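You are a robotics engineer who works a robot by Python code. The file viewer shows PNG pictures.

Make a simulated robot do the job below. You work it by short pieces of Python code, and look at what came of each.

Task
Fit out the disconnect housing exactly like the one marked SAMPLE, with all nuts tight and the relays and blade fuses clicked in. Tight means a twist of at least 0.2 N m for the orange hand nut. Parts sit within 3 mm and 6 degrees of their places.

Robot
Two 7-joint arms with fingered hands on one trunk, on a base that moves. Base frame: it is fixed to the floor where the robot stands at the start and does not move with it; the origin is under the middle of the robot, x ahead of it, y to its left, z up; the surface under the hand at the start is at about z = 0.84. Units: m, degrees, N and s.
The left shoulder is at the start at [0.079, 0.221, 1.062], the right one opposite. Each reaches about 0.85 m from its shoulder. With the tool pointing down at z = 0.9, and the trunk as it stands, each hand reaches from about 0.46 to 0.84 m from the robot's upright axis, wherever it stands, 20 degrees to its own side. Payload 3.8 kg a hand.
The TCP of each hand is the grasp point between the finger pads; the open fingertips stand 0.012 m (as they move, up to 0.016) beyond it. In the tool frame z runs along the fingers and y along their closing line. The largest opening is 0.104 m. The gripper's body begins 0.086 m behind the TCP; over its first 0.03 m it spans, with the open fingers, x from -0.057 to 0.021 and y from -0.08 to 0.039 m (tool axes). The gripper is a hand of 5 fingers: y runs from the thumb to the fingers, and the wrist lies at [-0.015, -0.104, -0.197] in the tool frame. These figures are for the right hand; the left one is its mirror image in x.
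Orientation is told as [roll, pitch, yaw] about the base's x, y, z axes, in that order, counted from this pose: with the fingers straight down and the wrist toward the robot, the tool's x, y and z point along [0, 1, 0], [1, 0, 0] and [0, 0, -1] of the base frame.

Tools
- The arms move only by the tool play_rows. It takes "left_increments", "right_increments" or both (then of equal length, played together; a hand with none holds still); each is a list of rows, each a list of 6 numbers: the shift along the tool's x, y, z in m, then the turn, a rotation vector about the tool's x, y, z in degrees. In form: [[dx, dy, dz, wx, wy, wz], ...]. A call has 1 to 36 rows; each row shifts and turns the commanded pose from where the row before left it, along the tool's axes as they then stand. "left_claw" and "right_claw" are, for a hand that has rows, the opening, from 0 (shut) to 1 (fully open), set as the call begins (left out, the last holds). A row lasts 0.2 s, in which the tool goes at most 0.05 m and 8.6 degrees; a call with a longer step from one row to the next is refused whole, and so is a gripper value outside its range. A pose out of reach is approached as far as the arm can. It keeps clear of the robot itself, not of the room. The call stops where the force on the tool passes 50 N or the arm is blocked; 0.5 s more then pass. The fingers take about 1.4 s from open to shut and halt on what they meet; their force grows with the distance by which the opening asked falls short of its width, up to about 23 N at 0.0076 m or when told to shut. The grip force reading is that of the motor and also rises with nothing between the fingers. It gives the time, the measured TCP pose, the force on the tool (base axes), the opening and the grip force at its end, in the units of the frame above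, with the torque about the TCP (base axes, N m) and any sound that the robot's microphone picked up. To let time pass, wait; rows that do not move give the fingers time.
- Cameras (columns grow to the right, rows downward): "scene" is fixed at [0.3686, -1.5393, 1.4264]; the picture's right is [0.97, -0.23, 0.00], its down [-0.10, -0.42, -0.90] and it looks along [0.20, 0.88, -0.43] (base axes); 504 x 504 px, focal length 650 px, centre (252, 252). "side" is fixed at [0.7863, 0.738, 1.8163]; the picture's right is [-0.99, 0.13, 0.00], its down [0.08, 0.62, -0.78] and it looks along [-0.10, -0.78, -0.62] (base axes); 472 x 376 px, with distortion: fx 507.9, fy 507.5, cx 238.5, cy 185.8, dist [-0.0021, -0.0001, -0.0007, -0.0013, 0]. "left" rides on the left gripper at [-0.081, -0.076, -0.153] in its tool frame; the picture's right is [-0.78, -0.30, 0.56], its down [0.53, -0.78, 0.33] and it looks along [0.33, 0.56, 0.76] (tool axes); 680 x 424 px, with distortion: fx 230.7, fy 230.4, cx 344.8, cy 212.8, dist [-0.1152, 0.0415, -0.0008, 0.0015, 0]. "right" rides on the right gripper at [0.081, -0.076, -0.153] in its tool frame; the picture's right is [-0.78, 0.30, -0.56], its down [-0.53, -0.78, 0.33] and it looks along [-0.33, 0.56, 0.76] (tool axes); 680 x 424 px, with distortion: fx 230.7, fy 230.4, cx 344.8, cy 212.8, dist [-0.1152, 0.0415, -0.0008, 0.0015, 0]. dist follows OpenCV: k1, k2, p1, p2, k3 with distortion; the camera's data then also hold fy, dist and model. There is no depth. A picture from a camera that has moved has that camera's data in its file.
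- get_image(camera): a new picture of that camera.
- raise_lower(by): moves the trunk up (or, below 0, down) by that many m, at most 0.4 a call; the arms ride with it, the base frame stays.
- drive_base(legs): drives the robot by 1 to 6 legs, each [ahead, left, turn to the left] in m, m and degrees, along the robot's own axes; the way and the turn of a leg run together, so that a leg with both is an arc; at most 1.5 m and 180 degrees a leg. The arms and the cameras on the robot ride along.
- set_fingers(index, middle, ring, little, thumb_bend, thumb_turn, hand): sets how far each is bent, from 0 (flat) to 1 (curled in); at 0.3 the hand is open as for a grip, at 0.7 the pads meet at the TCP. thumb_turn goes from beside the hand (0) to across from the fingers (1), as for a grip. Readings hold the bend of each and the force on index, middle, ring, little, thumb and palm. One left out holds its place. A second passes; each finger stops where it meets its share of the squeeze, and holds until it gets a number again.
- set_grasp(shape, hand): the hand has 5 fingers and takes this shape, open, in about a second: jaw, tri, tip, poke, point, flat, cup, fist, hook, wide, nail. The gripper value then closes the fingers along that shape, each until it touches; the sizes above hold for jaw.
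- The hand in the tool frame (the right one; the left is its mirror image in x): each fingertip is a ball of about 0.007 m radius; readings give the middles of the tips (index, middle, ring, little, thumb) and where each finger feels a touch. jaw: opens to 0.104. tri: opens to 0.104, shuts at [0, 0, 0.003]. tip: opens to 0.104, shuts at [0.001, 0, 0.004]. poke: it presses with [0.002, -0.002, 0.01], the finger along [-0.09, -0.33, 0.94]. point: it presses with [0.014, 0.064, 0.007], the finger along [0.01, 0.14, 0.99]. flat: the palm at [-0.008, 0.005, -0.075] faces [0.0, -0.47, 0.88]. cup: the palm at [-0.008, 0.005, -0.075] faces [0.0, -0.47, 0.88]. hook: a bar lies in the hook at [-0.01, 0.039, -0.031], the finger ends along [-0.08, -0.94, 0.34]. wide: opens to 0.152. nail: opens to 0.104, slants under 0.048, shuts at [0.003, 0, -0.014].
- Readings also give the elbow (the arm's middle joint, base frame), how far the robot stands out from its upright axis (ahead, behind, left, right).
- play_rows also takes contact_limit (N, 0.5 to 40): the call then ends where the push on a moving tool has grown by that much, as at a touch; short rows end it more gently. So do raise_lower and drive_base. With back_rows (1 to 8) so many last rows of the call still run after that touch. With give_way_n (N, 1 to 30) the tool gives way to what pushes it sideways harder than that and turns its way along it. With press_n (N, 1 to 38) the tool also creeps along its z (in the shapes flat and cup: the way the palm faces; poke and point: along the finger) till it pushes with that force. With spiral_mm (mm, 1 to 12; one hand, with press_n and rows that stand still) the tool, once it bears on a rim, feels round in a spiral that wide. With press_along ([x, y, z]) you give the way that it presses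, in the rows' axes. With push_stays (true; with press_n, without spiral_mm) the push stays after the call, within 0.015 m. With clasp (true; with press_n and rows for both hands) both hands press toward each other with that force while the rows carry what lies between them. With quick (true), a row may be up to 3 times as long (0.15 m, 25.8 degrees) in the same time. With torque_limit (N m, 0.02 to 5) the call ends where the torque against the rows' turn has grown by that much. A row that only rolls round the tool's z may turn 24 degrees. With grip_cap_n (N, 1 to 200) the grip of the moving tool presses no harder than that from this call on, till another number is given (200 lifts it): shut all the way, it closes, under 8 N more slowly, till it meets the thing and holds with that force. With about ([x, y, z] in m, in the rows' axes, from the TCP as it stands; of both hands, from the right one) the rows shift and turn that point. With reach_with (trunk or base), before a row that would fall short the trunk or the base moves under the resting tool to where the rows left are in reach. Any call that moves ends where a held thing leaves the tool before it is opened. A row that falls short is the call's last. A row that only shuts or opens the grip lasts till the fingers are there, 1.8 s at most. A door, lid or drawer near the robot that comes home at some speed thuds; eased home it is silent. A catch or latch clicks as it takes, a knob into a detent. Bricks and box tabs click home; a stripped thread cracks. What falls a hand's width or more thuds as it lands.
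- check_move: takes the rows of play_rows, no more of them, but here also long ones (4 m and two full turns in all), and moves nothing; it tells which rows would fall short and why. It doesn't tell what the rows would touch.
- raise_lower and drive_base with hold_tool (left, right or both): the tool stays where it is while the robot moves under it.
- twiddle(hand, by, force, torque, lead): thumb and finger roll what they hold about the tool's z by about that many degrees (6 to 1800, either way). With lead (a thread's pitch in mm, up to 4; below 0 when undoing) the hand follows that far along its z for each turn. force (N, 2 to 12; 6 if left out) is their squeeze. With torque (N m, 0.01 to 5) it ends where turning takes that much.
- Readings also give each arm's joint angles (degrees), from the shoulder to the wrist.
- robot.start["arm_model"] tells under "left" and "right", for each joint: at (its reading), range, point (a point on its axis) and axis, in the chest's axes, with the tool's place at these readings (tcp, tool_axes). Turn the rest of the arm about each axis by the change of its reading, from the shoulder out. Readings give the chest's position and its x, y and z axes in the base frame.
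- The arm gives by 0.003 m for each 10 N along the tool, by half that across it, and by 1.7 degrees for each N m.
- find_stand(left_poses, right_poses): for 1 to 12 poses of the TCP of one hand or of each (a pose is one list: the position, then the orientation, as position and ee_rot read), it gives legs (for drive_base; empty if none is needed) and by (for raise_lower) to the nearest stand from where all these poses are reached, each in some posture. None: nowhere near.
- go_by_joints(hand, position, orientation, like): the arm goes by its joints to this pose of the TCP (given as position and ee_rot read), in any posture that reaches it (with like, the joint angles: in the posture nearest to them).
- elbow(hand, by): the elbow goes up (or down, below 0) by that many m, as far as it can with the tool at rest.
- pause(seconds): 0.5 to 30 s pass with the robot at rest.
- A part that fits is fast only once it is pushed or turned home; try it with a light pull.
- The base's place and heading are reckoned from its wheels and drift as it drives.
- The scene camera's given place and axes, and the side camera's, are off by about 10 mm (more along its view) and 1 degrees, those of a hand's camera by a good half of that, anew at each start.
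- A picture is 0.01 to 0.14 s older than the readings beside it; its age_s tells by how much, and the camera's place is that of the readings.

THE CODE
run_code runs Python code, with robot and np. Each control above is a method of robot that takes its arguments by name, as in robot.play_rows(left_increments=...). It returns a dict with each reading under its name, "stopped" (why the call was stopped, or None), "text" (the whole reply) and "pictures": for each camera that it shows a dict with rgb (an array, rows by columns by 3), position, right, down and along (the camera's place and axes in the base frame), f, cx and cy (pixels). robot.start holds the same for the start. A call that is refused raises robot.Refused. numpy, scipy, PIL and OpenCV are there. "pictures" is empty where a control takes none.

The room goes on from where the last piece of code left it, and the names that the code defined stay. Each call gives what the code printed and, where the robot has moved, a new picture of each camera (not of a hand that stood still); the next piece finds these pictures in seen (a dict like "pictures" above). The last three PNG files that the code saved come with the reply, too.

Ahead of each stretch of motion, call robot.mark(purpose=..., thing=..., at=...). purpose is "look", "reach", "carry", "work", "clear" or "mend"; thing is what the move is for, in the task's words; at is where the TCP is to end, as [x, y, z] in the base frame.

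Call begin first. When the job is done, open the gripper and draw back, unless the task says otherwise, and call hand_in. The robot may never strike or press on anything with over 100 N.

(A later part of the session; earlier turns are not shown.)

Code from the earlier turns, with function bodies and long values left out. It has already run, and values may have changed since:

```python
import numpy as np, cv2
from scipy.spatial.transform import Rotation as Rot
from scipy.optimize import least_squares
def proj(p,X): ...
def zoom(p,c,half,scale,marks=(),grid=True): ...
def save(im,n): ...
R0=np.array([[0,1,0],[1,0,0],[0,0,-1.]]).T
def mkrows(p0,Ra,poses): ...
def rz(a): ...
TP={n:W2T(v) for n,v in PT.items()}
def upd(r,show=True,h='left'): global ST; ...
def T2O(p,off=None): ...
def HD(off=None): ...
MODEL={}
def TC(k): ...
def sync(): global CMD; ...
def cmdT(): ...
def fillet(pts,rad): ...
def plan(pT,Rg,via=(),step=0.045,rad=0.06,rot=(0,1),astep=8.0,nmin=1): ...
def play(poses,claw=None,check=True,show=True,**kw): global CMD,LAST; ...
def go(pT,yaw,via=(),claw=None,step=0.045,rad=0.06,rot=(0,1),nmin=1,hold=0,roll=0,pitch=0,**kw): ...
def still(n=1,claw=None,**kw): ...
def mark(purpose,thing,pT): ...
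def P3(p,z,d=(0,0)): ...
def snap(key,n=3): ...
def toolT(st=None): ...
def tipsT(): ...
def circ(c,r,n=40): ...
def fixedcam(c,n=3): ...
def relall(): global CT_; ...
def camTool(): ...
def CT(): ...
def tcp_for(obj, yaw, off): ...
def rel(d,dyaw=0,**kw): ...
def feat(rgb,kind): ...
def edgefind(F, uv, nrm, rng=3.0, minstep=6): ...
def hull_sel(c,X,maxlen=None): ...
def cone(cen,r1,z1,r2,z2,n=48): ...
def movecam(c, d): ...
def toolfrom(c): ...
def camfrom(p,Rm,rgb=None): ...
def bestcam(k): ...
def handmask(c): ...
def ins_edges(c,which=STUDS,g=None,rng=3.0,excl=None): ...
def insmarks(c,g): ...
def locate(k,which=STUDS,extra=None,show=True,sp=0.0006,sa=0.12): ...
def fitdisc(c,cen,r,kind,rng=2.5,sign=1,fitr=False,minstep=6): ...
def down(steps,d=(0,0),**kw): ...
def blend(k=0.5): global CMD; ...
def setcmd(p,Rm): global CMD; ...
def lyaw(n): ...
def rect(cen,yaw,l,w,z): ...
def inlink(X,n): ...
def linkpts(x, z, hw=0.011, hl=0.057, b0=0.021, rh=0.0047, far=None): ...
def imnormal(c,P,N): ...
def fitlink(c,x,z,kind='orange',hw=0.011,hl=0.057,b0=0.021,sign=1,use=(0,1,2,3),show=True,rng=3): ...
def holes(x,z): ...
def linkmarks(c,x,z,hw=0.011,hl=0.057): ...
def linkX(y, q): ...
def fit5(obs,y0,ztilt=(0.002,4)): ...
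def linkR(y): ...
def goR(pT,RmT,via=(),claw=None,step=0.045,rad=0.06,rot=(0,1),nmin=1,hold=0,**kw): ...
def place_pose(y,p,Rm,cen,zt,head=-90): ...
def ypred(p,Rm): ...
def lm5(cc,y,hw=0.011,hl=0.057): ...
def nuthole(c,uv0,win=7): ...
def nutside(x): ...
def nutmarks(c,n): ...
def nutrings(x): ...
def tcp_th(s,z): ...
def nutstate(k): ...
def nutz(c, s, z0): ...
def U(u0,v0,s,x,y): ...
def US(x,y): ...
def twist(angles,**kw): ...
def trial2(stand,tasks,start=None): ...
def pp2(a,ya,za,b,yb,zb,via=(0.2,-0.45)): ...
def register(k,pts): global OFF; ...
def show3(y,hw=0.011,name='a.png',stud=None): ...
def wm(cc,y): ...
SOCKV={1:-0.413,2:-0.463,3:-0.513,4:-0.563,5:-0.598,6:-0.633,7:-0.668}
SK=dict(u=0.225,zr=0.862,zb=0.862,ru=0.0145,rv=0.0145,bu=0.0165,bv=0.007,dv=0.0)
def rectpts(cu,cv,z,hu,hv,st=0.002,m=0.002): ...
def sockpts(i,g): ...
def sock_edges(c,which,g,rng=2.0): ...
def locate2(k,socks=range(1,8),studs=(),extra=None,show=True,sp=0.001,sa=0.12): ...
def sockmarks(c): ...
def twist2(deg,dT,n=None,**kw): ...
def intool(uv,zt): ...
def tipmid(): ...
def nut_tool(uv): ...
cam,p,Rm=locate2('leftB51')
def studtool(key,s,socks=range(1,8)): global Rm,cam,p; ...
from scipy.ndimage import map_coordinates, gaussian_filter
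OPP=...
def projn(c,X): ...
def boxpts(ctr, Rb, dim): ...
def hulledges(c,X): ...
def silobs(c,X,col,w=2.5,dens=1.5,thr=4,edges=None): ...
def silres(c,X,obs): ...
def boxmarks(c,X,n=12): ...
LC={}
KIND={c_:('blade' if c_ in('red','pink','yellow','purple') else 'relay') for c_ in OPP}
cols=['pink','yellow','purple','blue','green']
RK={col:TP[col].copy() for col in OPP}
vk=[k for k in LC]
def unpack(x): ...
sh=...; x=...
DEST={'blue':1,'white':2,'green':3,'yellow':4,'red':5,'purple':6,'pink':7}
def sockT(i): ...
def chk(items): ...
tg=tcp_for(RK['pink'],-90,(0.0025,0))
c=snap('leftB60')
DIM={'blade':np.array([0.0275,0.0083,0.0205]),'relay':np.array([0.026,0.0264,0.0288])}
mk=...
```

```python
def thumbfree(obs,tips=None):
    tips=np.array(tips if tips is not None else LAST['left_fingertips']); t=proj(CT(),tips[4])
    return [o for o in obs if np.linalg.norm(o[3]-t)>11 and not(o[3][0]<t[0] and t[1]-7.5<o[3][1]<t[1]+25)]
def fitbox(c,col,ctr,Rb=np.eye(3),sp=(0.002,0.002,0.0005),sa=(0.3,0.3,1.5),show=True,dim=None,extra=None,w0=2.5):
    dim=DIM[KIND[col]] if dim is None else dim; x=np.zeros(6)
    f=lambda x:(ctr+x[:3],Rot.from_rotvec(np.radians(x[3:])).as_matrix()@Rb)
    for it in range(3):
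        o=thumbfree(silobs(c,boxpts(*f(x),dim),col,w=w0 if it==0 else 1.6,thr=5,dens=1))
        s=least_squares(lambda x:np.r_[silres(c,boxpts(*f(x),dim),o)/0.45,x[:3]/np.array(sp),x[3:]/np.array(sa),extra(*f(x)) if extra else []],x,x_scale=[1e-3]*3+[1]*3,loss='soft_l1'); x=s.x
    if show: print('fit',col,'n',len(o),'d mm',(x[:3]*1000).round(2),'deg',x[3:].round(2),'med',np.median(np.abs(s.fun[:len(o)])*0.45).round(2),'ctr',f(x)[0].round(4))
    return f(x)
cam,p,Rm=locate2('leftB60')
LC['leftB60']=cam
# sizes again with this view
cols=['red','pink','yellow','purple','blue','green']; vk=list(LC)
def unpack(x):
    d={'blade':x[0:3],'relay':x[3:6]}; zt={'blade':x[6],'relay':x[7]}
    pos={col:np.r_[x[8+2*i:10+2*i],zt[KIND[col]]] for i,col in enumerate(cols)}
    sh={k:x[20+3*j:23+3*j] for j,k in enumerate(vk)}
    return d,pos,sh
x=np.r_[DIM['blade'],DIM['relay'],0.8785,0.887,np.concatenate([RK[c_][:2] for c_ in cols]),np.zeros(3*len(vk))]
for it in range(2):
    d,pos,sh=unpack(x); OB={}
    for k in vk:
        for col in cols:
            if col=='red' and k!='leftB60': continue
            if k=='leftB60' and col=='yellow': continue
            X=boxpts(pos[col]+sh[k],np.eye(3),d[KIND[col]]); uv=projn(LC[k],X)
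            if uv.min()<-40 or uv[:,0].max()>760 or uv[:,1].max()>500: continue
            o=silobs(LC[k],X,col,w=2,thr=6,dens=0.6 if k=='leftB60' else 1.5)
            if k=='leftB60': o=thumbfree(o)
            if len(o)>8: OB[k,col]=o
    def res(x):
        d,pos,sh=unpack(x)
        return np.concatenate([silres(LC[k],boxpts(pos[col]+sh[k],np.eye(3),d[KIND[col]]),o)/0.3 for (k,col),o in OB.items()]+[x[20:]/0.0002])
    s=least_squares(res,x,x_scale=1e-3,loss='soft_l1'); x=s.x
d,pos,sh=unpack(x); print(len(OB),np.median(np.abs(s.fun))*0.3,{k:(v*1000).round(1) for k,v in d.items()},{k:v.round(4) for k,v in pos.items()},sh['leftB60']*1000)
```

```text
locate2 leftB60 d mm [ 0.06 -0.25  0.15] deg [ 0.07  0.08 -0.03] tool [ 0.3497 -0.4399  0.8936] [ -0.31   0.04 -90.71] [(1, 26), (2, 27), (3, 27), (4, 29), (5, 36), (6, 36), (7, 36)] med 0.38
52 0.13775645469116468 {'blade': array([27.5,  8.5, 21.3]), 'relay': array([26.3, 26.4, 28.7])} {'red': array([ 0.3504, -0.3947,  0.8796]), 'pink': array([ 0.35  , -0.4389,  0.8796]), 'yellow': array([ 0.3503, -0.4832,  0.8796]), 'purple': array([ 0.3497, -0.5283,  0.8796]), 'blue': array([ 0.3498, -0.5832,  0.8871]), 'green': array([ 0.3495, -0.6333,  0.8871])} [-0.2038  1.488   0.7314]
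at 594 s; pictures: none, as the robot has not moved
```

```python
DIM={'blade':np.array([0.0275,0.0084,0.021]),'relay':np.array([0.0263,0.0263,0.0287])}
for col in OPP: RK[col][2]=0.8795 if KIND[col]=='blade' else 0.8872
ctr,Rb=fitbox(cam,'pink',RK['pink'],sp=(0.002,0.002,0.0008))
fitbox(cam,'red',RK['red'],sp=(0.002,0.002,0.0008))
setcmd(p,Rm)
tg=tcp_for(ctr,-90,(-0.0003,0.0))
r=go(P3(tg,ctr[2]-0.0045),-90,via=[P3(tg,0.888)],step=0.006,rad=0.002,hold=1)
c=snap('leftB61'); p,Rm=toolfrom(c)[:2]
ctr,Rb=fitbox(c,'pink',ctr,sp=(0.002,0.002,0.0008)); print('in tool',Rm.T@(ctr-p)*1000, LAST['left_fingertips'])
save(zoom(c,(345,250),45,12,marks=boxmarks(c,boxpts(ctr,Rb,DIM['blade']))),'z.png')
```

```text
fit pink n 59 d mm [-1.13  1.79  3.03] deg [0.46 0.1  1.07] med 0.1 ctr [ 0.3489 -0.4364  0.8825]
fit red n 83 d mm [-1.3   0.56  3.98] deg [2.19 0.08 0.28] med 0.13 ctr [ 0.3487 -0.3926  0.8835]
t 595.0 stop: None | T [ 0.3475 -0.4357  0.8767] rpy [ -0.2  -0.1 -90.2] F [0.7 0.7 0. ] M [0.01 0.02 0.01] w 0.0245 g 0.0 ff [0.0, 0.0, 0.1, 0.0, 0.1, 0.1]
    {"left joints allow a turn about the tool's z of": [150.0, -180.0]}
    meas-cmd mm [-1.7  0.7 -1.3] deg [-0.07  0.21 -0.21] elbow z 1.0206 q [142, 104, -119, 110, 98, -66, -22]
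fit pink n 71 d mm [-0.14 -1.57 -0.55] deg [ 0.05 -0.02  0.09] med 0.11 ctr [ 0.3487 -0.438   0.882 ]
in tool [ 0.035  -0.9086 -5.382 ] [[-0.0089, 0.021, 0.0042], [0.0084, 0.0196, 0.004], [0.0251, -0.0074, -0.0565], [0.0359, -0.0077, -0.0617], [-0.0006, -0.0195, 0.0027]]
at 595 s; pictures: scene, left, side, z.png
```

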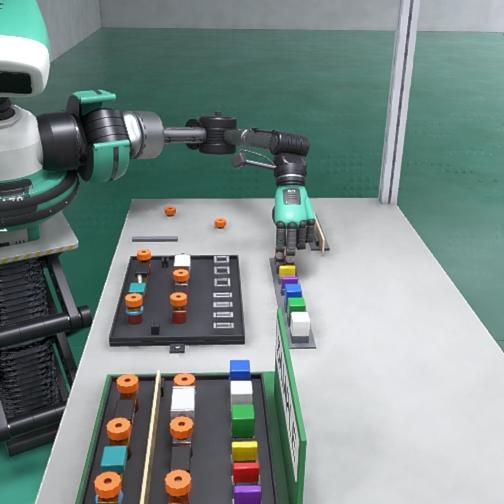

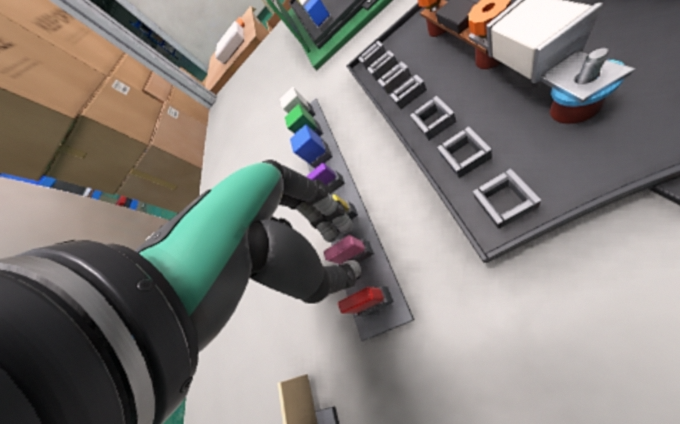

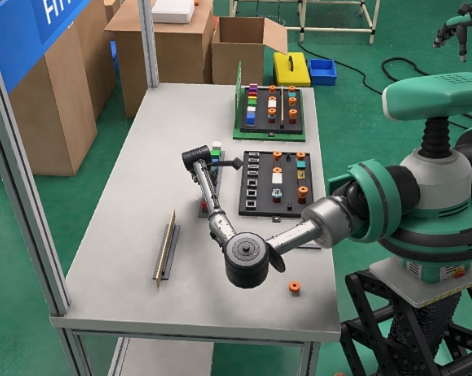

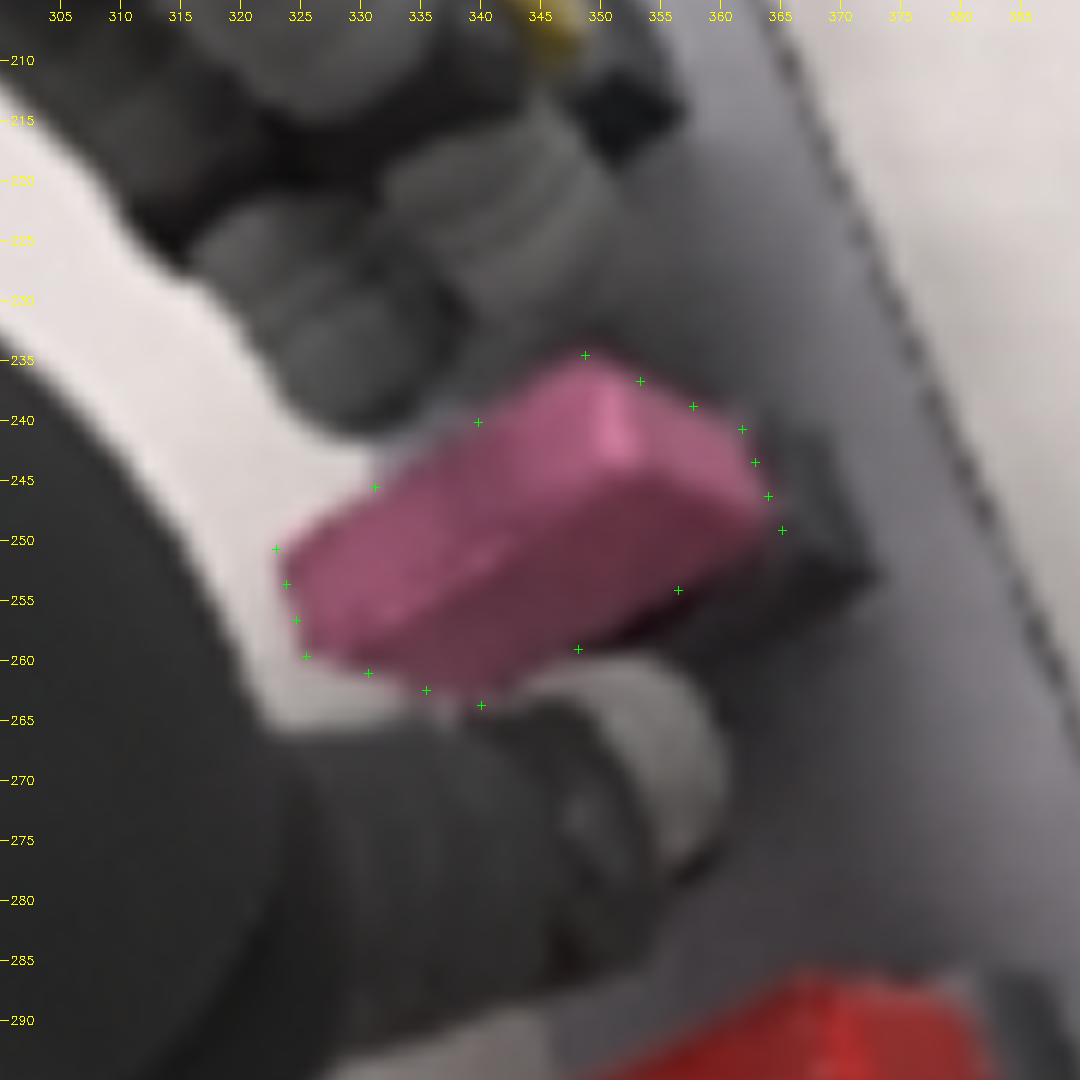

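```python
RR=[0.0013]
def rscale(c,Q,NN):
    q0=projn(c,Q); J=np.stack([(projn(c,Q+np.eye(3)[i]*1e-4)-q0)/1e-4 for i in range(3)],2)
    return np.linalg.norm(np.einsum('ni,nij->nj',NN,J),axis=1)
def core(ctr,Rb,dim,r): return boxpts(np.asarray(ctr)-Rb[:,2]*r,Rb,np.asarray(dim)-2*r)
def silobs2(c,ctr,Rb,dim,r,col,w=2.5,dens=1.0,thr=5):
    X=core(ctr,Rb,dim,r); img=c['rgb'].astype(float); obs=[]
    sig=img@np.array(OPP[col]) if OPP[col] is not None else img.mean(2)
    UV=projn(c,X); cu=UV.mean(0)
    for a,b in hulledges(c,X):
        L=np.linalg.norm(UV[a]-UV[b])
        if L<2.5: continue
        for t in np.linspace(0.7/L,1-0.7/L,max(1,int((L-1.4)/dens)+1)):
            Q=X[a]+t*(X[b]-X[a]); q=projn(c,[Q,X[a]+(t+0.01)*(X[b]-X[a])]); d=q[1]-q[0]; d/=np.linalg.norm(d); nn=np.array([d[1],-d[0]])
            if nn@(q[0]-cu)<0: nn=-nn
            if not(6<q[0][0]<img.shape[1]-7 and 6<q[0][1]<img.shape[0]-7): continue
            sc=rscale(c,Q[None],nn[None])[0]; q0=q[0]+nn*sc*r
            s=np.arange(-w-1,w+1.01,0.1); pts=q0+s[:,None]*nn
            v=np.mean([map_coordinates(sig,[pts[:,1]+k*d[1],pts[:,0]+k*d[0]],order=1) for k in(-.7,0,.7)],0); g=-(v[20:]-v[:-20])/2
            if OPP[col] is None: g=np.abs(g)
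            ss=s[10:-10]; i=np.argmax(g)
            if g[i]<thr or i==0 or i==len(g)-1: continue
            m=(np.abs(ss-ss[i])<1.0); ww=np.clip(g[m]-0.6*g[i],0,None); e=(ss[m]*ww).sum()/ww.sum()
            obs.append((a,b,t,q0+e*nn,nn,sc))
    return obs
def silres2(c,ctr,Rb,dim,r,obs):
    if not obs: return np.zeros(0)
    X=core(ctr,Rb,dim,r); q=projn(c,[X[o[0]]+o[2]*(X[o[1]]-X[o[0]]) for o in obs])
    return np.array([(q[i]-o[3])@o[4]+o[5]*r for i,o in enumerate(obs)])
LC['leftB60']=bestcam('leftB60'); LC['leftB61']=bestcam('leftB61'); vk=list(LC); near=('leftB60','leftB61','leftB23')
def unpack(x):
    d={'blade':x[0:3],'relay':x[3:6]}; zt={'blade':x[6],'relay':x[7]}
    pos={col:np.r_[x[10+2*i:12+2*i],zt[KIND[col]]] for i,col in enumerate(cols)}
    sh={k:x[22+3*j:25+3*j] for j,k in enumerate(vk)}
    return d,pos,sh,{'blade':x[8],'relay':x[9]}
x=np.r_[0.029,0.009,0.021,0.027,0.027,0.029,0.8795,0.8872,0.0012,0.0012,np.concatenate([RK[c_][:2] for c_ in cols]),np.zeros(3*len(vk))]
sig_=np.concatenate([[0.001,0.001,0.0005] if k in near else [0.0004]*3 for k in vk])
for it in range(3):
    d,pos,sh,rr=unpack(x); OB={}
    for k in vk:
        for col in cols:
            if col=='red' and k not in near[:2]: continue
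            if k in near[:2] and col=='yellow': continue
            uv=projn(LC[k],boxpts(pos[col]+sh[k],np.eye(3),d[KIND[col]]))
            if uv.min()<-40 or uv[:,0].max()>760 or uv[:,1].max()>500: continue
            o=silobs2(LC[k],pos[col]+sh[k],np.eye(3),d[KIND[col]],rr[KIND[col]],col,w=2,thr=6,dens=1 if k in near else 2)
            if k in near[:2]: o=thumbfree(o)
            if len(o)>6: OB[k,col]=o
    def res(x):
        d,pos,sh,rr=unpack(x)
        e=np.concatenate([silres2(LC[k],pos[col]+sh[k],np.eye(3),d[KIND[col]],rr[KIND[col]],o)/0.5 for (k,col),o in OB.items()])
        return np.r_[np.sign(e)*np.sqrt(2*(np.sqrt(1+4*e*e)-1))/2,x[22:]/sig_,(x[8:10]-0.0012)/0.0005]
    s=least_squares(res,x,x_scale=1e-3,max_nfev=8); x=s.x
d,pos,sh,rr=unpack(x); print(len(OB),np.median(np.abs(s.fun))*0.5,{k:(v*1000).round(1) for k,v in d.items()},rr,{k:v.round(4) for k,v in pos.items()},{k:(sh[k]*1000).round(1) for k in vk})
```

```text
56 0.1367895196716663 {'blade': array([28.7,  9.6, 22.2]), 'relay': array([27. , 26.7, 29.7])} {'blade': np.float64(0.00202207704274098), 'relay': np.float64(0.0015692283570885553)} {'red': array([ 0.3505, -0.3941,  0.8798]), 'pink': array([ 0.3502, -0.4385,  0.8798]), 'yellow': array([ 0.3505, -0.4831,  0.8798]), 'purple': array([ 0.3502, -0.5282,  0.8798]), 'blue': array([ 0.3502, -0.583 ,  0.8874]), 'green': array([ 0.3499, -0.6333,  0.8874])} {'leftB46': array([-0.1,  0. ,  0.2]), 'leftB47': array([0. , 0.1, 0.5]), 'leftB49': array([-0.1,  0. ,  0. ]), 'leftB51': array([0. , 0.1, 0.2]), 'leftB52': array([-0.1,  0.1,  0.3]), 'leftB33': array([ 0.1,  0. , -0.3]), 'leftB34': array([ 0.2,  0.1, -0.4]), 'leftB53': array([ 0.1, -0.2, -0.4]), 'leftB54': array([-0. , -0.4, -0.2]), 'leftB55': array([-0. , -0.1, -0.3]), 'leftB38': array([ 0.1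, -0.1, -0.2]), 'leftB23': array([-0.,  0.,  0.]), 'leftB60': array([-0.4,  1.3,  0.7]), 'leftB61': array([-0.7,  0.7,  0.2])}
at 595 s; pictures: none, as the robot has not moved
```

```python
DIM={k:v.copy() for k,v in d.items()}; RAD=dict(rr)
for col in OPP: RK[col][2]=0.8798 if KIND[col]=='blade' else 0.8874
def rob(e): return np.sign(e)*np.sqrt(2*(np.sqrt(1+4*e*e)-1))/2
def fitbox(c,col,ctr,Rb=np.eye(3),sp=(0.003,0.003,0.0004),sa=(0.3,0.3,1.5),show=True,extra=None,w0=2.5,tips=None):
    dim=DIM[KIND[col]]; r_=RAD[KIND[col]]; x=np.zeros(6)
    f=lambda x:(ctr+x[:3],Rot.from_rotvec(np.radians(x[3:])).as_matrix()@Rb)
    for it in range(3):
        o=thumbfree(silobs2(c,*f(x),dim,r_,col,w=w0 if it==0 else 1.6,thr=5 if OPP[col] is not None else 3),tips)
        s=least_squares(lambda x:np.r_[rob(silres2(c,*f(x),dim,r_,o)/0.6),x[:3]/np.array(sp),x[3:]/np.array(sa),extra(*f(x)) if extra else []],x,x_scale=[1e-3]*3+[1]*3); x=s.x
    if show: print('fit',col,'n',len(o),'d mm',(x[:3]*1000).round(2),'deg',x[3:].round(2),'med',np.median(np.abs(silres2(c,*f(x),dim,r_,o))).round(2),'ctr',f(x)[0].round(4))
    return f(x)
def boxmk(c,col,ctr,Rb): return boxmarks(c,boxpts(ctr,Rb,DIM[KIND[col]]))
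ctr,Rb=fitbox(c,'pink',RK['pink']); q=Rm.T@(ctr-p); print('in tool',q*1000,'tool',p)
```

```text
fit pink n 68 d mm [ 0.09 -1.17  0.12] deg [ 0.06 -0.01  0.51] med 0.11 ctr [ 0.3501 -0.4394  0.8799]
in tool [ 1.4021  0.4869 -3.33  ] tool [ 0.3487 -0.4389  0.8766]
at 595 s; pictures: none, as the robot has not moved
```

```python
setcmd(p,Rm)
dd=(Rm@np.array([0.0015,0,0]))[:2]
r=down([1.3,0,0,0],d=dd,claw=0,grip_cap_n=12)
print(LAST['left_fingertips'])
mark('carry','pink blade fuse',P3(sockT(7),0.881))
r=down([-2,-4,-6,-6,-6],contact_limit=12)
c=snap('leftB62'); p,Rm=toolfrom(c)[:2]
q0=np.array([0,0.0004,-0.0047])
ctr,Rb=fitbox(c,'pink',p+Rm@q0,sp=(0.002,0.001,0.001),sa=(2,2,2)); q=Rm.T@(ctr-p); print('in tool',q*1000,'tool',p,LAST['left_fingertips'])
save(zoom(c,(350,250),45,12,marks=boxmk(c,'pink',ctr,Rb)),'z.png')
```

```text
t 596.3 stop: None | T [ 0.35   -0.4365  0.8777] rpy [ -0.2  -0.1 -90.2] F [ 0.1 -1.9  0.5] M [0.   0.05 0.  ] w 0.006 g 12.3 ff [4.1, 5.0, 0.1, 0.0, 7.9, 0.0]
    {'left_mean force': [0.09, -0.25, 0.4], 'left_touch': [[-0.0092, 0.0045, 0.0043], [0.0094, 0.0046, 0.0057], None, None, [0.0004, -0.006, 0.0015]], 'right_mean force': [-0.19, 0.21, -0.01], "left joints allow a turn about the tool's z of": [150.0, -180.0]}
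    meas-cmd mm [-0.2  2.4  2.4] deg [-0.06  0.1  -0.02] elbow z 1.0206 q [142, 104, -119, 109, 98, -65, -22]
[[-0.0091, 0.0091, 0.0044], [0.0088, 0.0087, 0.004], [0.0249, -0.0072, -0.0576], [0.0355, -0.0082, -0.0632], [0.0001, -0.0116, 0.0035]]
t 597.8 stop: None | T [ 0.3509 -0.4359  0.902 ] rpy [ -0.2  -0.1 -90.1] F [-0.8 -0.  -0.5] M [ 0.01  0.01 -0.02] w 0.0051 g 12.5 ff [5.5, 5.8, 0.0, 0.0, 11.3, 0.1]
    {'left_touch': [[-0.0085, 0.0044, 0.0035], [0.0092, 0.0039, 0.0042], None, None, [0.0, -0.0057, 0.0022]], "left joints allow a turn about the tool's z of": [150.0, -180.0]}
    meas-cmd mm [0.8 2.9 2.7] deg [-0.06  0.1   0.08] elbow z 1.0238 q [142, 103, -116, 108, 99, -69, -21]
fit pink n 53 d mm [-0.18  1.69 -0.64] deg [3.14 0.44 1.08] med 0.22 ctr [ 0.3522 -0.4362  0.9034]
in tool [-0.1893 -1.286  -4.0583] tool [ 0.3523 -0.4375  0.8993] [[-0.0083, 0.0093, 0.0038], [0.0088, 0.0087, 0.004], [0.0249, -0.0037, -0.0662], [0.037, -0.0057, -0.0707], [0.0006, -0.0111, 0.0034]]
at 598 s; pictures: scene, left, side, z.png
```

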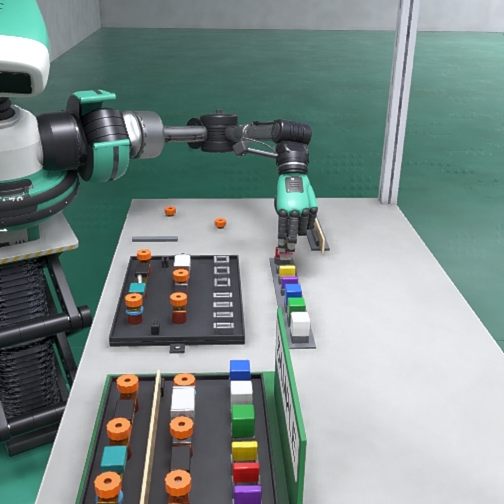

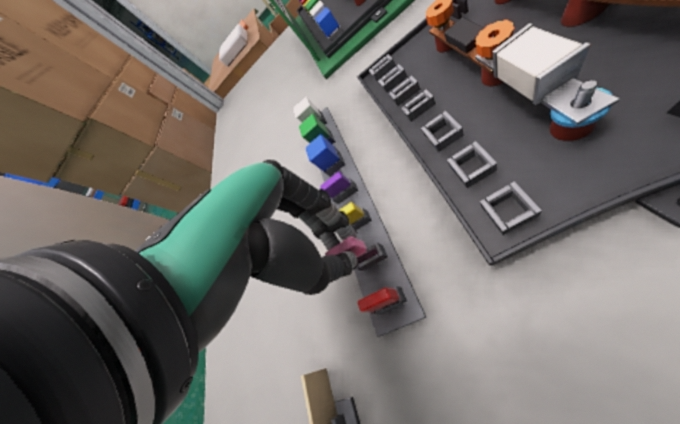

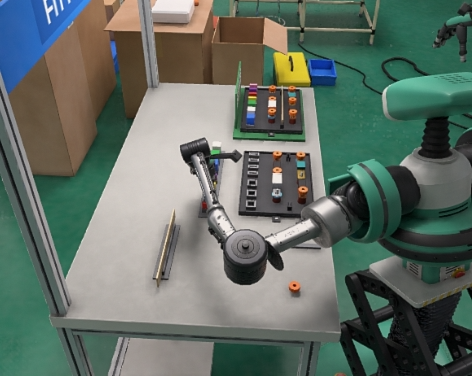

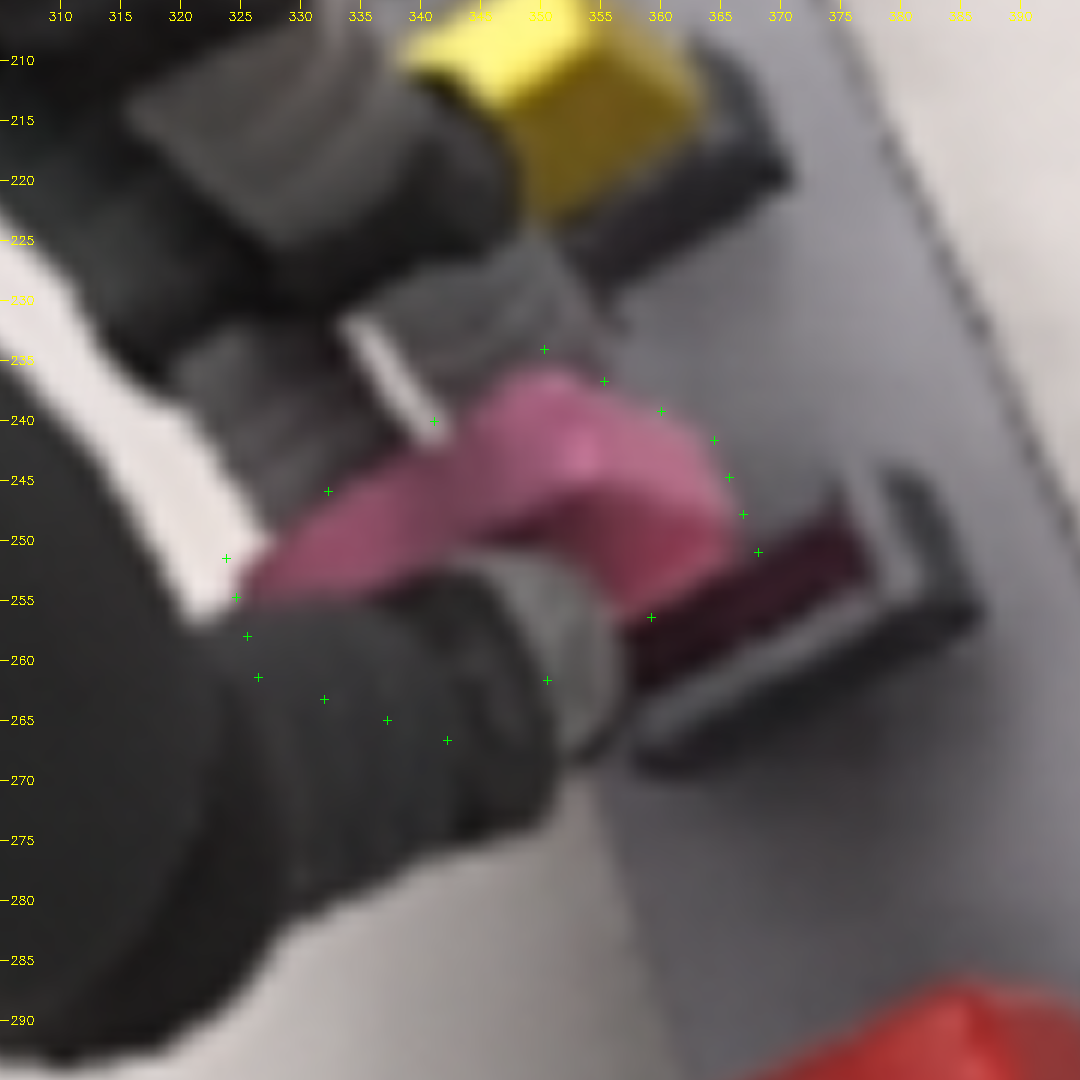

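```python
def thumbfree(obs,tips=None):
    tips=np.array(tips if tips is not None else LAST['left_fingertips']); t=proj(CT(),tips[4])
    return [o for o in obs if np.linalg.norm(o[3]-t)>12 and not(o[3][0]<t[0] and t[1]-10.5<o[3][1]<t[1]+25)]
print(proj(CT(),np.array(LAST['left_fingertips'][4])))
ctr,Rb=fitbox(c,'pink',p+Rm@q0,sp=(0.002,0.001,0.001),sa=(2,2,2)); q=Rm.T@(ctr-p); print('in tool',q*1000,'tool',p)
for nm in ('scene','side'):
    cf=fixedcam(nm)
    ims=[robot.get_image(camera=nm)['pictures'][nm]['rgb'].astype(float) for i in range(4)]
    cf=dict(cf); cf['rgb']=np.mean(ims,0).astype(np.uint8)
    save(zoom(cf,proj(cf,ctr-[0,0,0.015]),24,20,marks=[proj(cf,ctr-[0,0,h]) for h in (0,0.022,0.034)]),nm+'_z.png')
```

```text
[346.1144 260.6904]
fit pink n 50 d mm [-0.2   1.66 -0.65] deg [2.93 0.31 0.82] med 0.21 ctr [ 0.3522 -0.4362  0.9034]
in tool [-0.2033 -1.2641 -4.0482] tool [ 0.3523 -0.4375  0.8993]
at 598 s; pictures: scene_z.png, side_z.png
```

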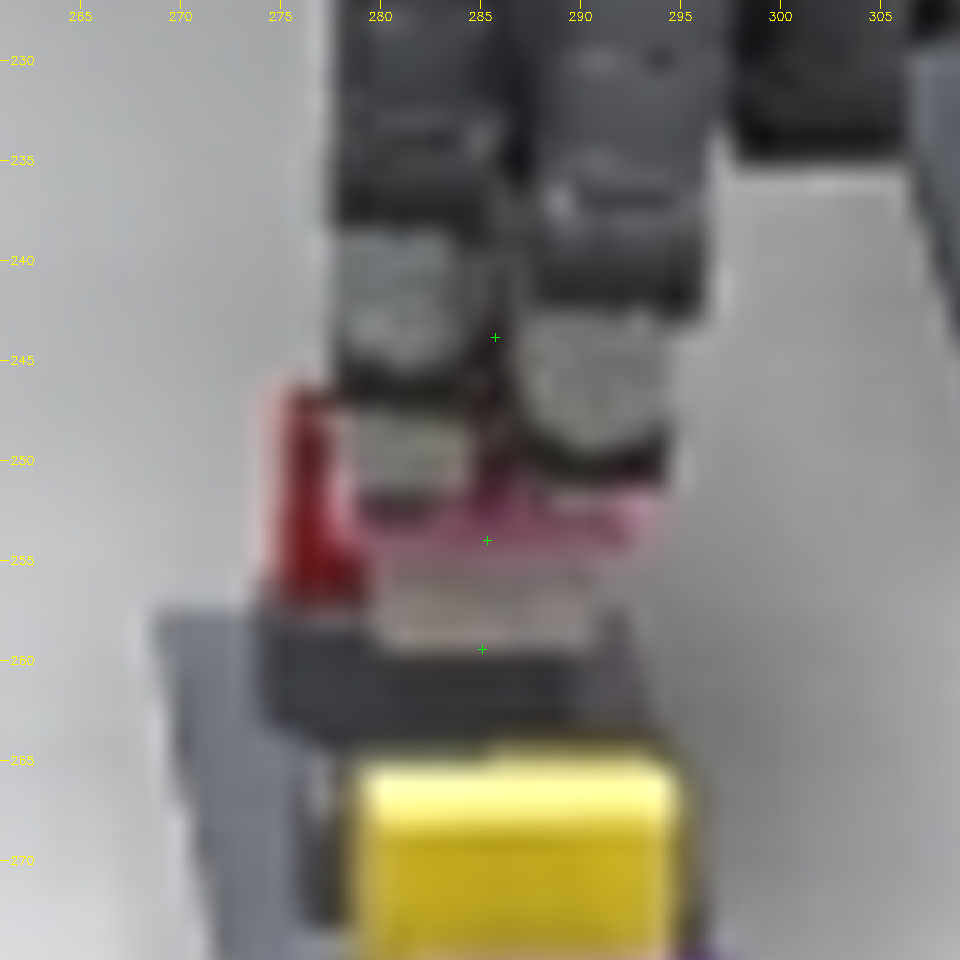

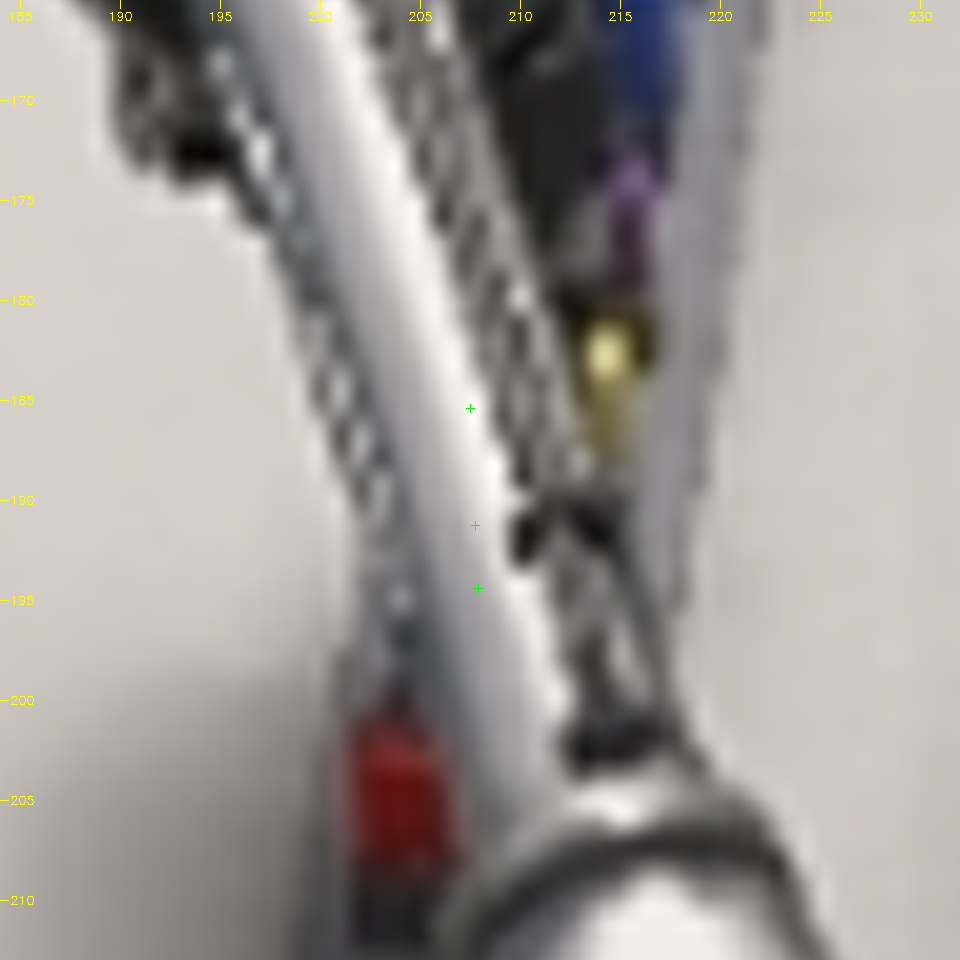

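```python
c1=bestcam('leftB61'); tips1=[[-0.0089,0.021,0.0042],[0.0084,0.0196,0.004],[0,0,0],[0,0,0],[-0.0006,-0.0195,0.0027]]
fitbox(c1,'pink',np.array([0.3501,-0.4394,0.8798]),sp=(0.002,0.001,0.001),sa=(2,2,2),tips=tips1)
fitbox(c1,'pink',np.array([0.3501,-0.4394,0.8798]),sp=(0.002,0.001,0.001),sa=(2,2,2))
fitbox(c1,'red',np.array([0.3501,-0.3944,0.8798]),sp=(0.002,0.001,0.001),sa=(2,2,2))
o=thumbfree(silobs2(c,ctr,Rb,DIM['blade'],RAD['blade'],'pink',w=1.6))
save(zoom(c,(350,250),30,18,marks=[q_[3] for q_ in o]),'z.png')
print(silres2(c,ctr,Rb,DIM['blade'],RAD['blade'],o).round(1))
```

```text
fit pink n 61 d mm [-0.51  1.26 -0.19] deg [0.76 0.06 0.71] med 0.1 ctr [ 0.3496 -0.4381  0.8796]
fit pink n 51 d mm [-0.42  1.04 -0.6 ] deg [0.74 0.06 0.64] med 0.09 ctr [ 0.3497 -0.4384  0.8792]
fit red n 92 d mm [-0.35  0.95  0.26] deg [ 0.09 -0.03  0.48] med 0.11 ctr [ 0.3497 -0.3934  0.8801]
[ 0.3  0.2  0.2  0.   0.   0.  -0.1 -0.1 -0.2 -0.1 -0.1 -0.2 -0.3 -0.   0.3  0.5  0.4  0.3  0.  -0.1 -0.2 -0.2 -0.3 -0.2  0.2  0.1 -0.1 -0.  -0.1 -0.  -0.2
 -0.4 -0.5 -0.5 -0.4 -0.3  0.4  0.3  0.4  0.3  0.4 -0.1 -0.2 -0.1 -0.2 -0.3 -0.3 -0.3 -0.4 -0.5]
at 598 s; pictures: z.png
```

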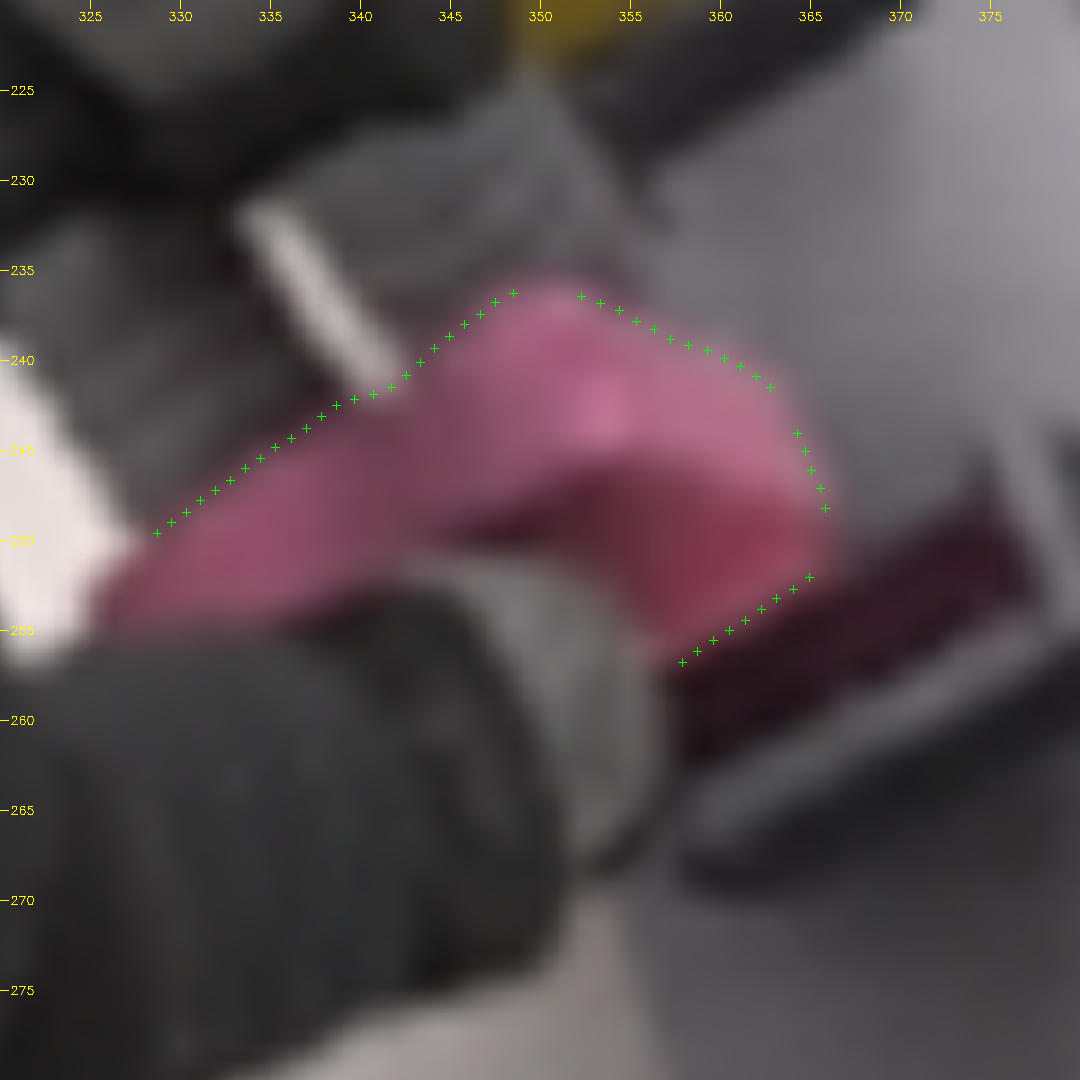

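```python
HT={'blade':0.0335,'relay':0.0412}
def inhand(c,col,q0,Rq0=None,sa=(1.5,1.5,1.5),sz=0.0007,show=True):
    p,Rm=toolfrom(c)[:2]; f=np.array(LAST['left_fingertips']); fm=(f[0]+f[1])/2; mid=(fm+f[4])/2
    def extra(ctr,Rb):
        m=p+Rm@mid; ax=Rb.T@Rm[:,1]; i=np.argmax(np.abs(ax)); 
        return [((m-ctr)@Rb[:,i])/0.0005, ((Rm.T@(ctr-p))[2]-q0[2])/sz]
    Rb0=Rm@Rq0 if Rq0 is not None else np.eye(3)
    ctr,Rb=fitbox(c,col,p+Rm@q0,Rb0,sp=(0.003,0.003,0.003),sa=sa,extra=extra,show=False)
    q=Rm.T@(ctr-p); Rq=Rm.T@Rb
    if show: print('in hand',col,(q*1000).round(2),'part tilt(T) deg',np.degrees(Rot.from_matrix(Rb).as_rotvec()).round(2))
    return q,Rq
def toolfor(top,q,Rq):
    Rm=Rq.T; return np.asarray(top)-Rm@q,Rm
q,Rq=inhand(c,'pink',np.array([0,-0.001,-0.0042]))
setcmd(p,Rm)
ZR=0.8627
top=P3(sockT(7),ZR+HT['blade']+0.004)
pt,Rt=toolfor(top,q,Rq); print(pt)
r=goR(pt,Rt,via=[(0.32,-0.46,0.922),P3(pt+[0.012,0.0,0],0.922)],step=0.028,rad=0.025,hold=1)
c=snap('leftB63'); q,Rq=inhand(c,'pink',q,Rq)
cam,p,Rm=locate2('leftB63')
ctr=p+Rm@q; Rb=Rm@Rq; foot=ctr-Rb[:,2]*HT['blade']; print('foot',foot,'err mm',(foot[:2]-sockT(7))*1000)
save(zoom(cam,(370,285),70,10,marks=list(sockmarks(cam))+boxmk(cam,'pink',ctr,Rb)),'z.png')
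```

```text
in hand pink [-0.16 -1.24 -3.85] part tilt(T) deg [2.14 0.12 0.58]
[ 0.2253 -0.6694  0.8964]
t 601.1 stop: None | T [ 0.224  -0.6697  0.8988] rpy [  0.2  -2.6 -90.5] F [-0.8 -0.3 -0.4] M [ 0.01 -0.02 -0.02] w 0.0051 g 12.0 ff [5.5, 5.6, 0.1, 0.0, 11.1, 0.0]
    {'left_touch': [[-0.0083, 0.0036, 0.0039], [0.0094, 0.0039, 0.0045], None, None, [0.0002, -0.0057, 0.0032]], "left joints allow a turn about the tool's z of": [110.0, -180.0]}
    meas-cmd mm [-1.4 -0.3  2.4] deg [-0.44 -0.1   0.3 ] elbow z 1.1278 q [133, 58, -121, 100, 95, -43, 13]
in hand pink [ 0.27 -1.29 -3.52] part tilt(T) deg [-3.67 -0.28  0.93]
locate2 leftB63 d mm [-0.59  0.56  2.17] deg [ 0.05 -0.17  0.04] tool [ 0.2239 -0.6699  0.9006] [  0.38  -2.47 -90.44] [(4, 35), (5, 34), (6, 34)] med 0.59
foot [ 0.2244 -0.6706  0.8706] err mm [-0.8012 -2.6001]
at 601 s; pictures: scene, left, side, z.png
```

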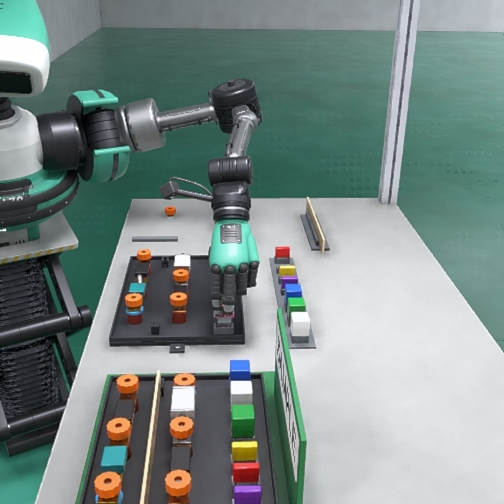

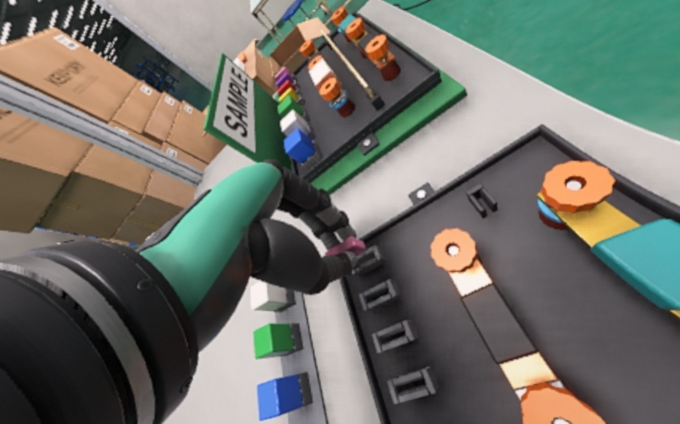

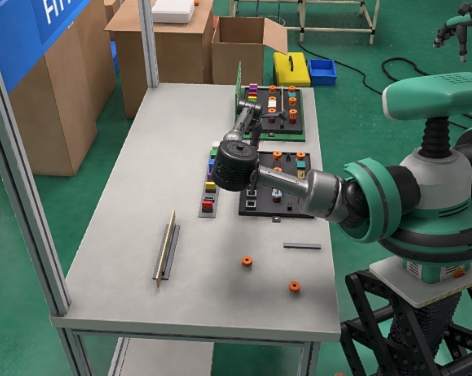

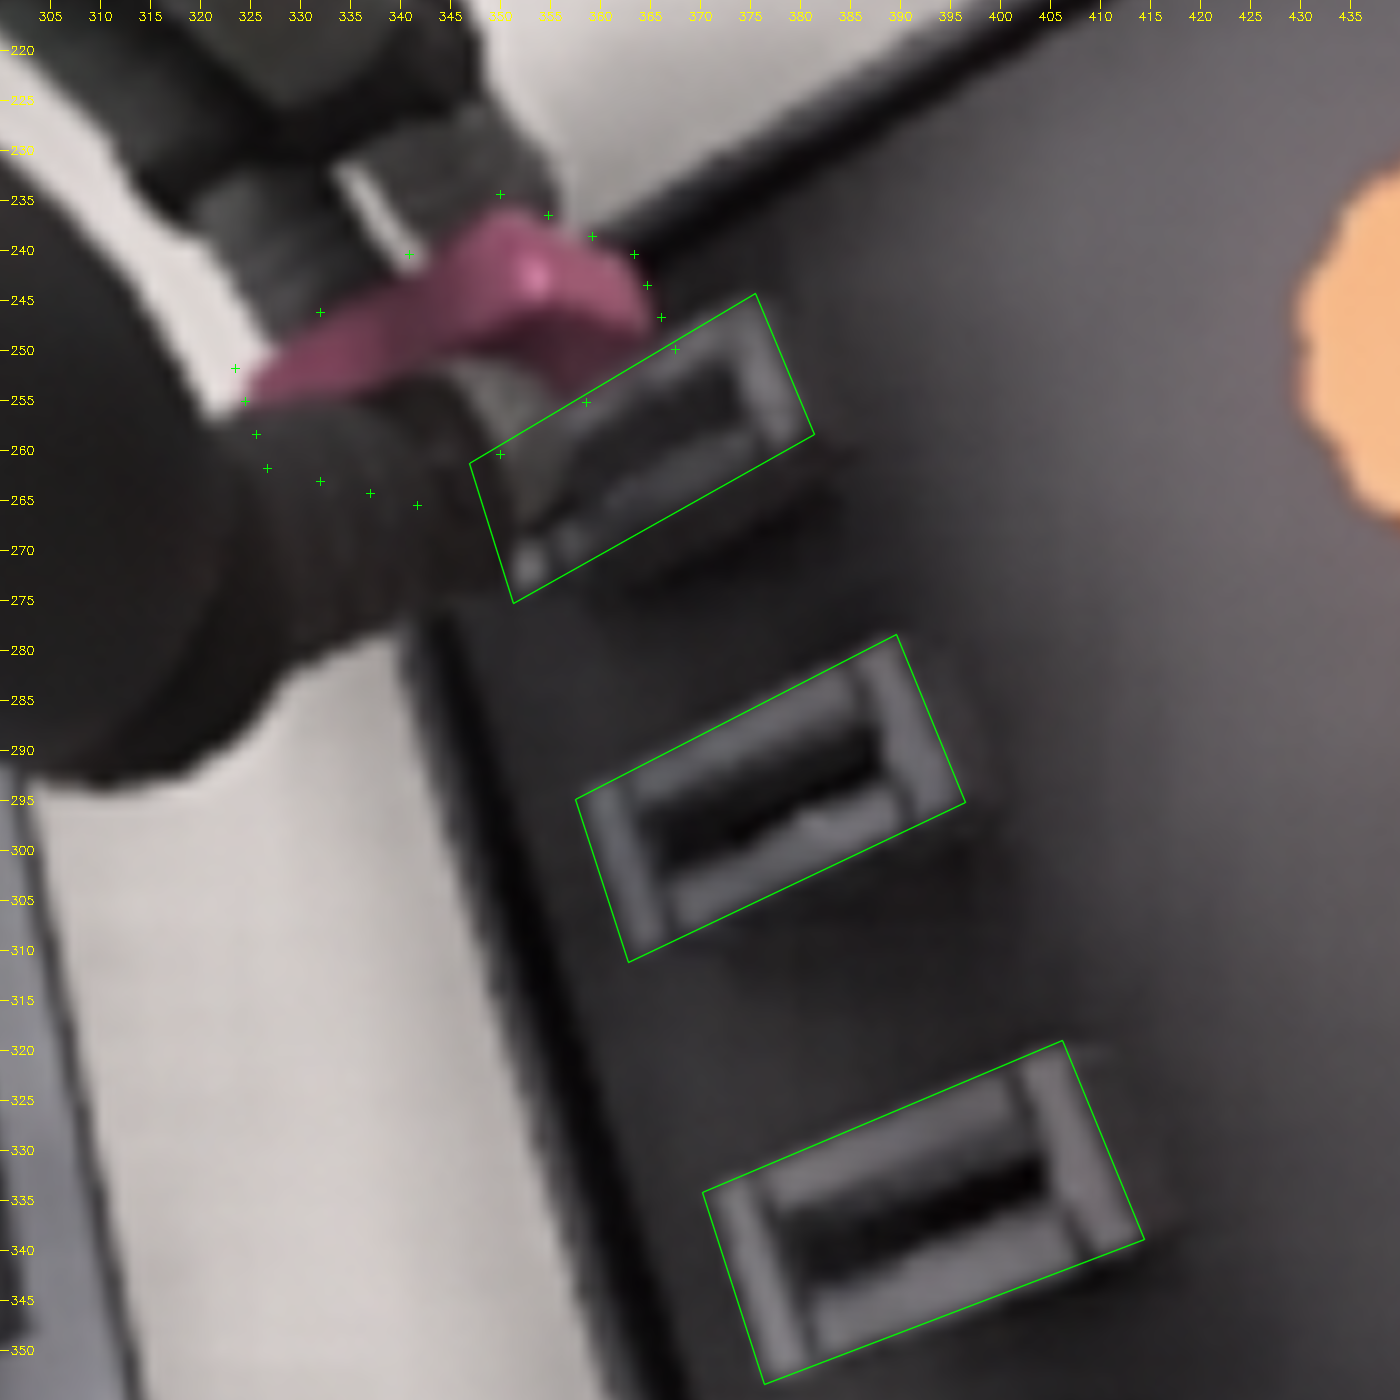

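```python
from matplotlib.path import Path as MPath
```

```text
Traceback (most recent call last):
  File "code138", line 1, in <module>
    from matplotlib.path import Path as MPath
ModuleNotFoundError: No module named 'matplotlib'
at 601 s; pictures: none, as the robot has not moved
```

```python
import cv2
HANDPOLY=np.array([(0,235),(140,240),(235,155),(290,155),(335,185),(358,222),(368,240),(369,254),(360,258),(360,272),(345,283),(318,302),(250,300),(200,365),(170,424),(0,424)],np.float32)
def inhandmask(uv,poly=None): return cv2.pointPolygonTest(HANDPOLY if poly is None else poly,(float(uv[0]),float(uv[1])),True)>-1.5
NUTS=['NL','FR','NR','FM']
EMPTY=[1,2,3,4,5,6,7]
def feats(socks,nuts):
    F=[]
    for i in socks:
        hu,hv=(SK['ru'],SK['rv']) if i<=3 else (SK['bu'],SK['bv']); c0=P3(sockT(i),ZR)
        for t in np.linspace(-.8,.8,11):
            for s in(-1,1): F.append((c0+[t*hu,s*hv,0],np.array([0,s,0.]),'L',0,i))
        for t in np.linspace(-.75,.75,9 if i<=3 else 6):
            for s in(-1,1): F.append((c0+[s*hu,t*hv,0],np.array([s,0,0.]),'L',0,i))
    for n_ in nuts:
        for a in np.arange(0,360,24):
            d=np.array([np.cos(np.radians(a)),np.sin(np.radians(a)),0]); F.append((P3(MODEL['t'+n_],0.8953)+0.0037*d,-d,'O',1,n_))
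    return F
def movecam(c,x):
    p,Rm=toolfrom(c)[:2]; Rr=Rot.from_rotvec(np.radians(x[3:6])).as_matrix()
    # returns function mapping world points into the frame of the unmoved camera
    return lambda X:(np.asarray(X)-p-x[:3])@Rr+p
def shiftcam(c,x):
    p,Rm=toolfrom(c)[:2]; Rr=Rot.from_rotvec(np.radians(x[3:6])).as_matrix(); c2=dict(c)
    return c2,p+x[:3],Rr@Rm
print({k:(type(v).__name__,np.shape(v)) for k,v in c.items()})
```

```text
{'position': ('ndarray', (3,)), 'right': ('ndarray', (3,)), 'down': ('ndarray', (3,)), 'along': ('ndarray', (3,)), 'f': ('float', ()), 'cx': ('float64', ()), 'cy': ('float64', ()), 'fy': ('float', ()), 'dist': ('ndarray', (5,)), 'model': ('str', ()), 'age_s': ('float', ()), 'rgb': ('ndarray', (424, 680, 3)), 'sd': ('float64', ())}
at 601 s; pictures: none, as the robot has not moved
```

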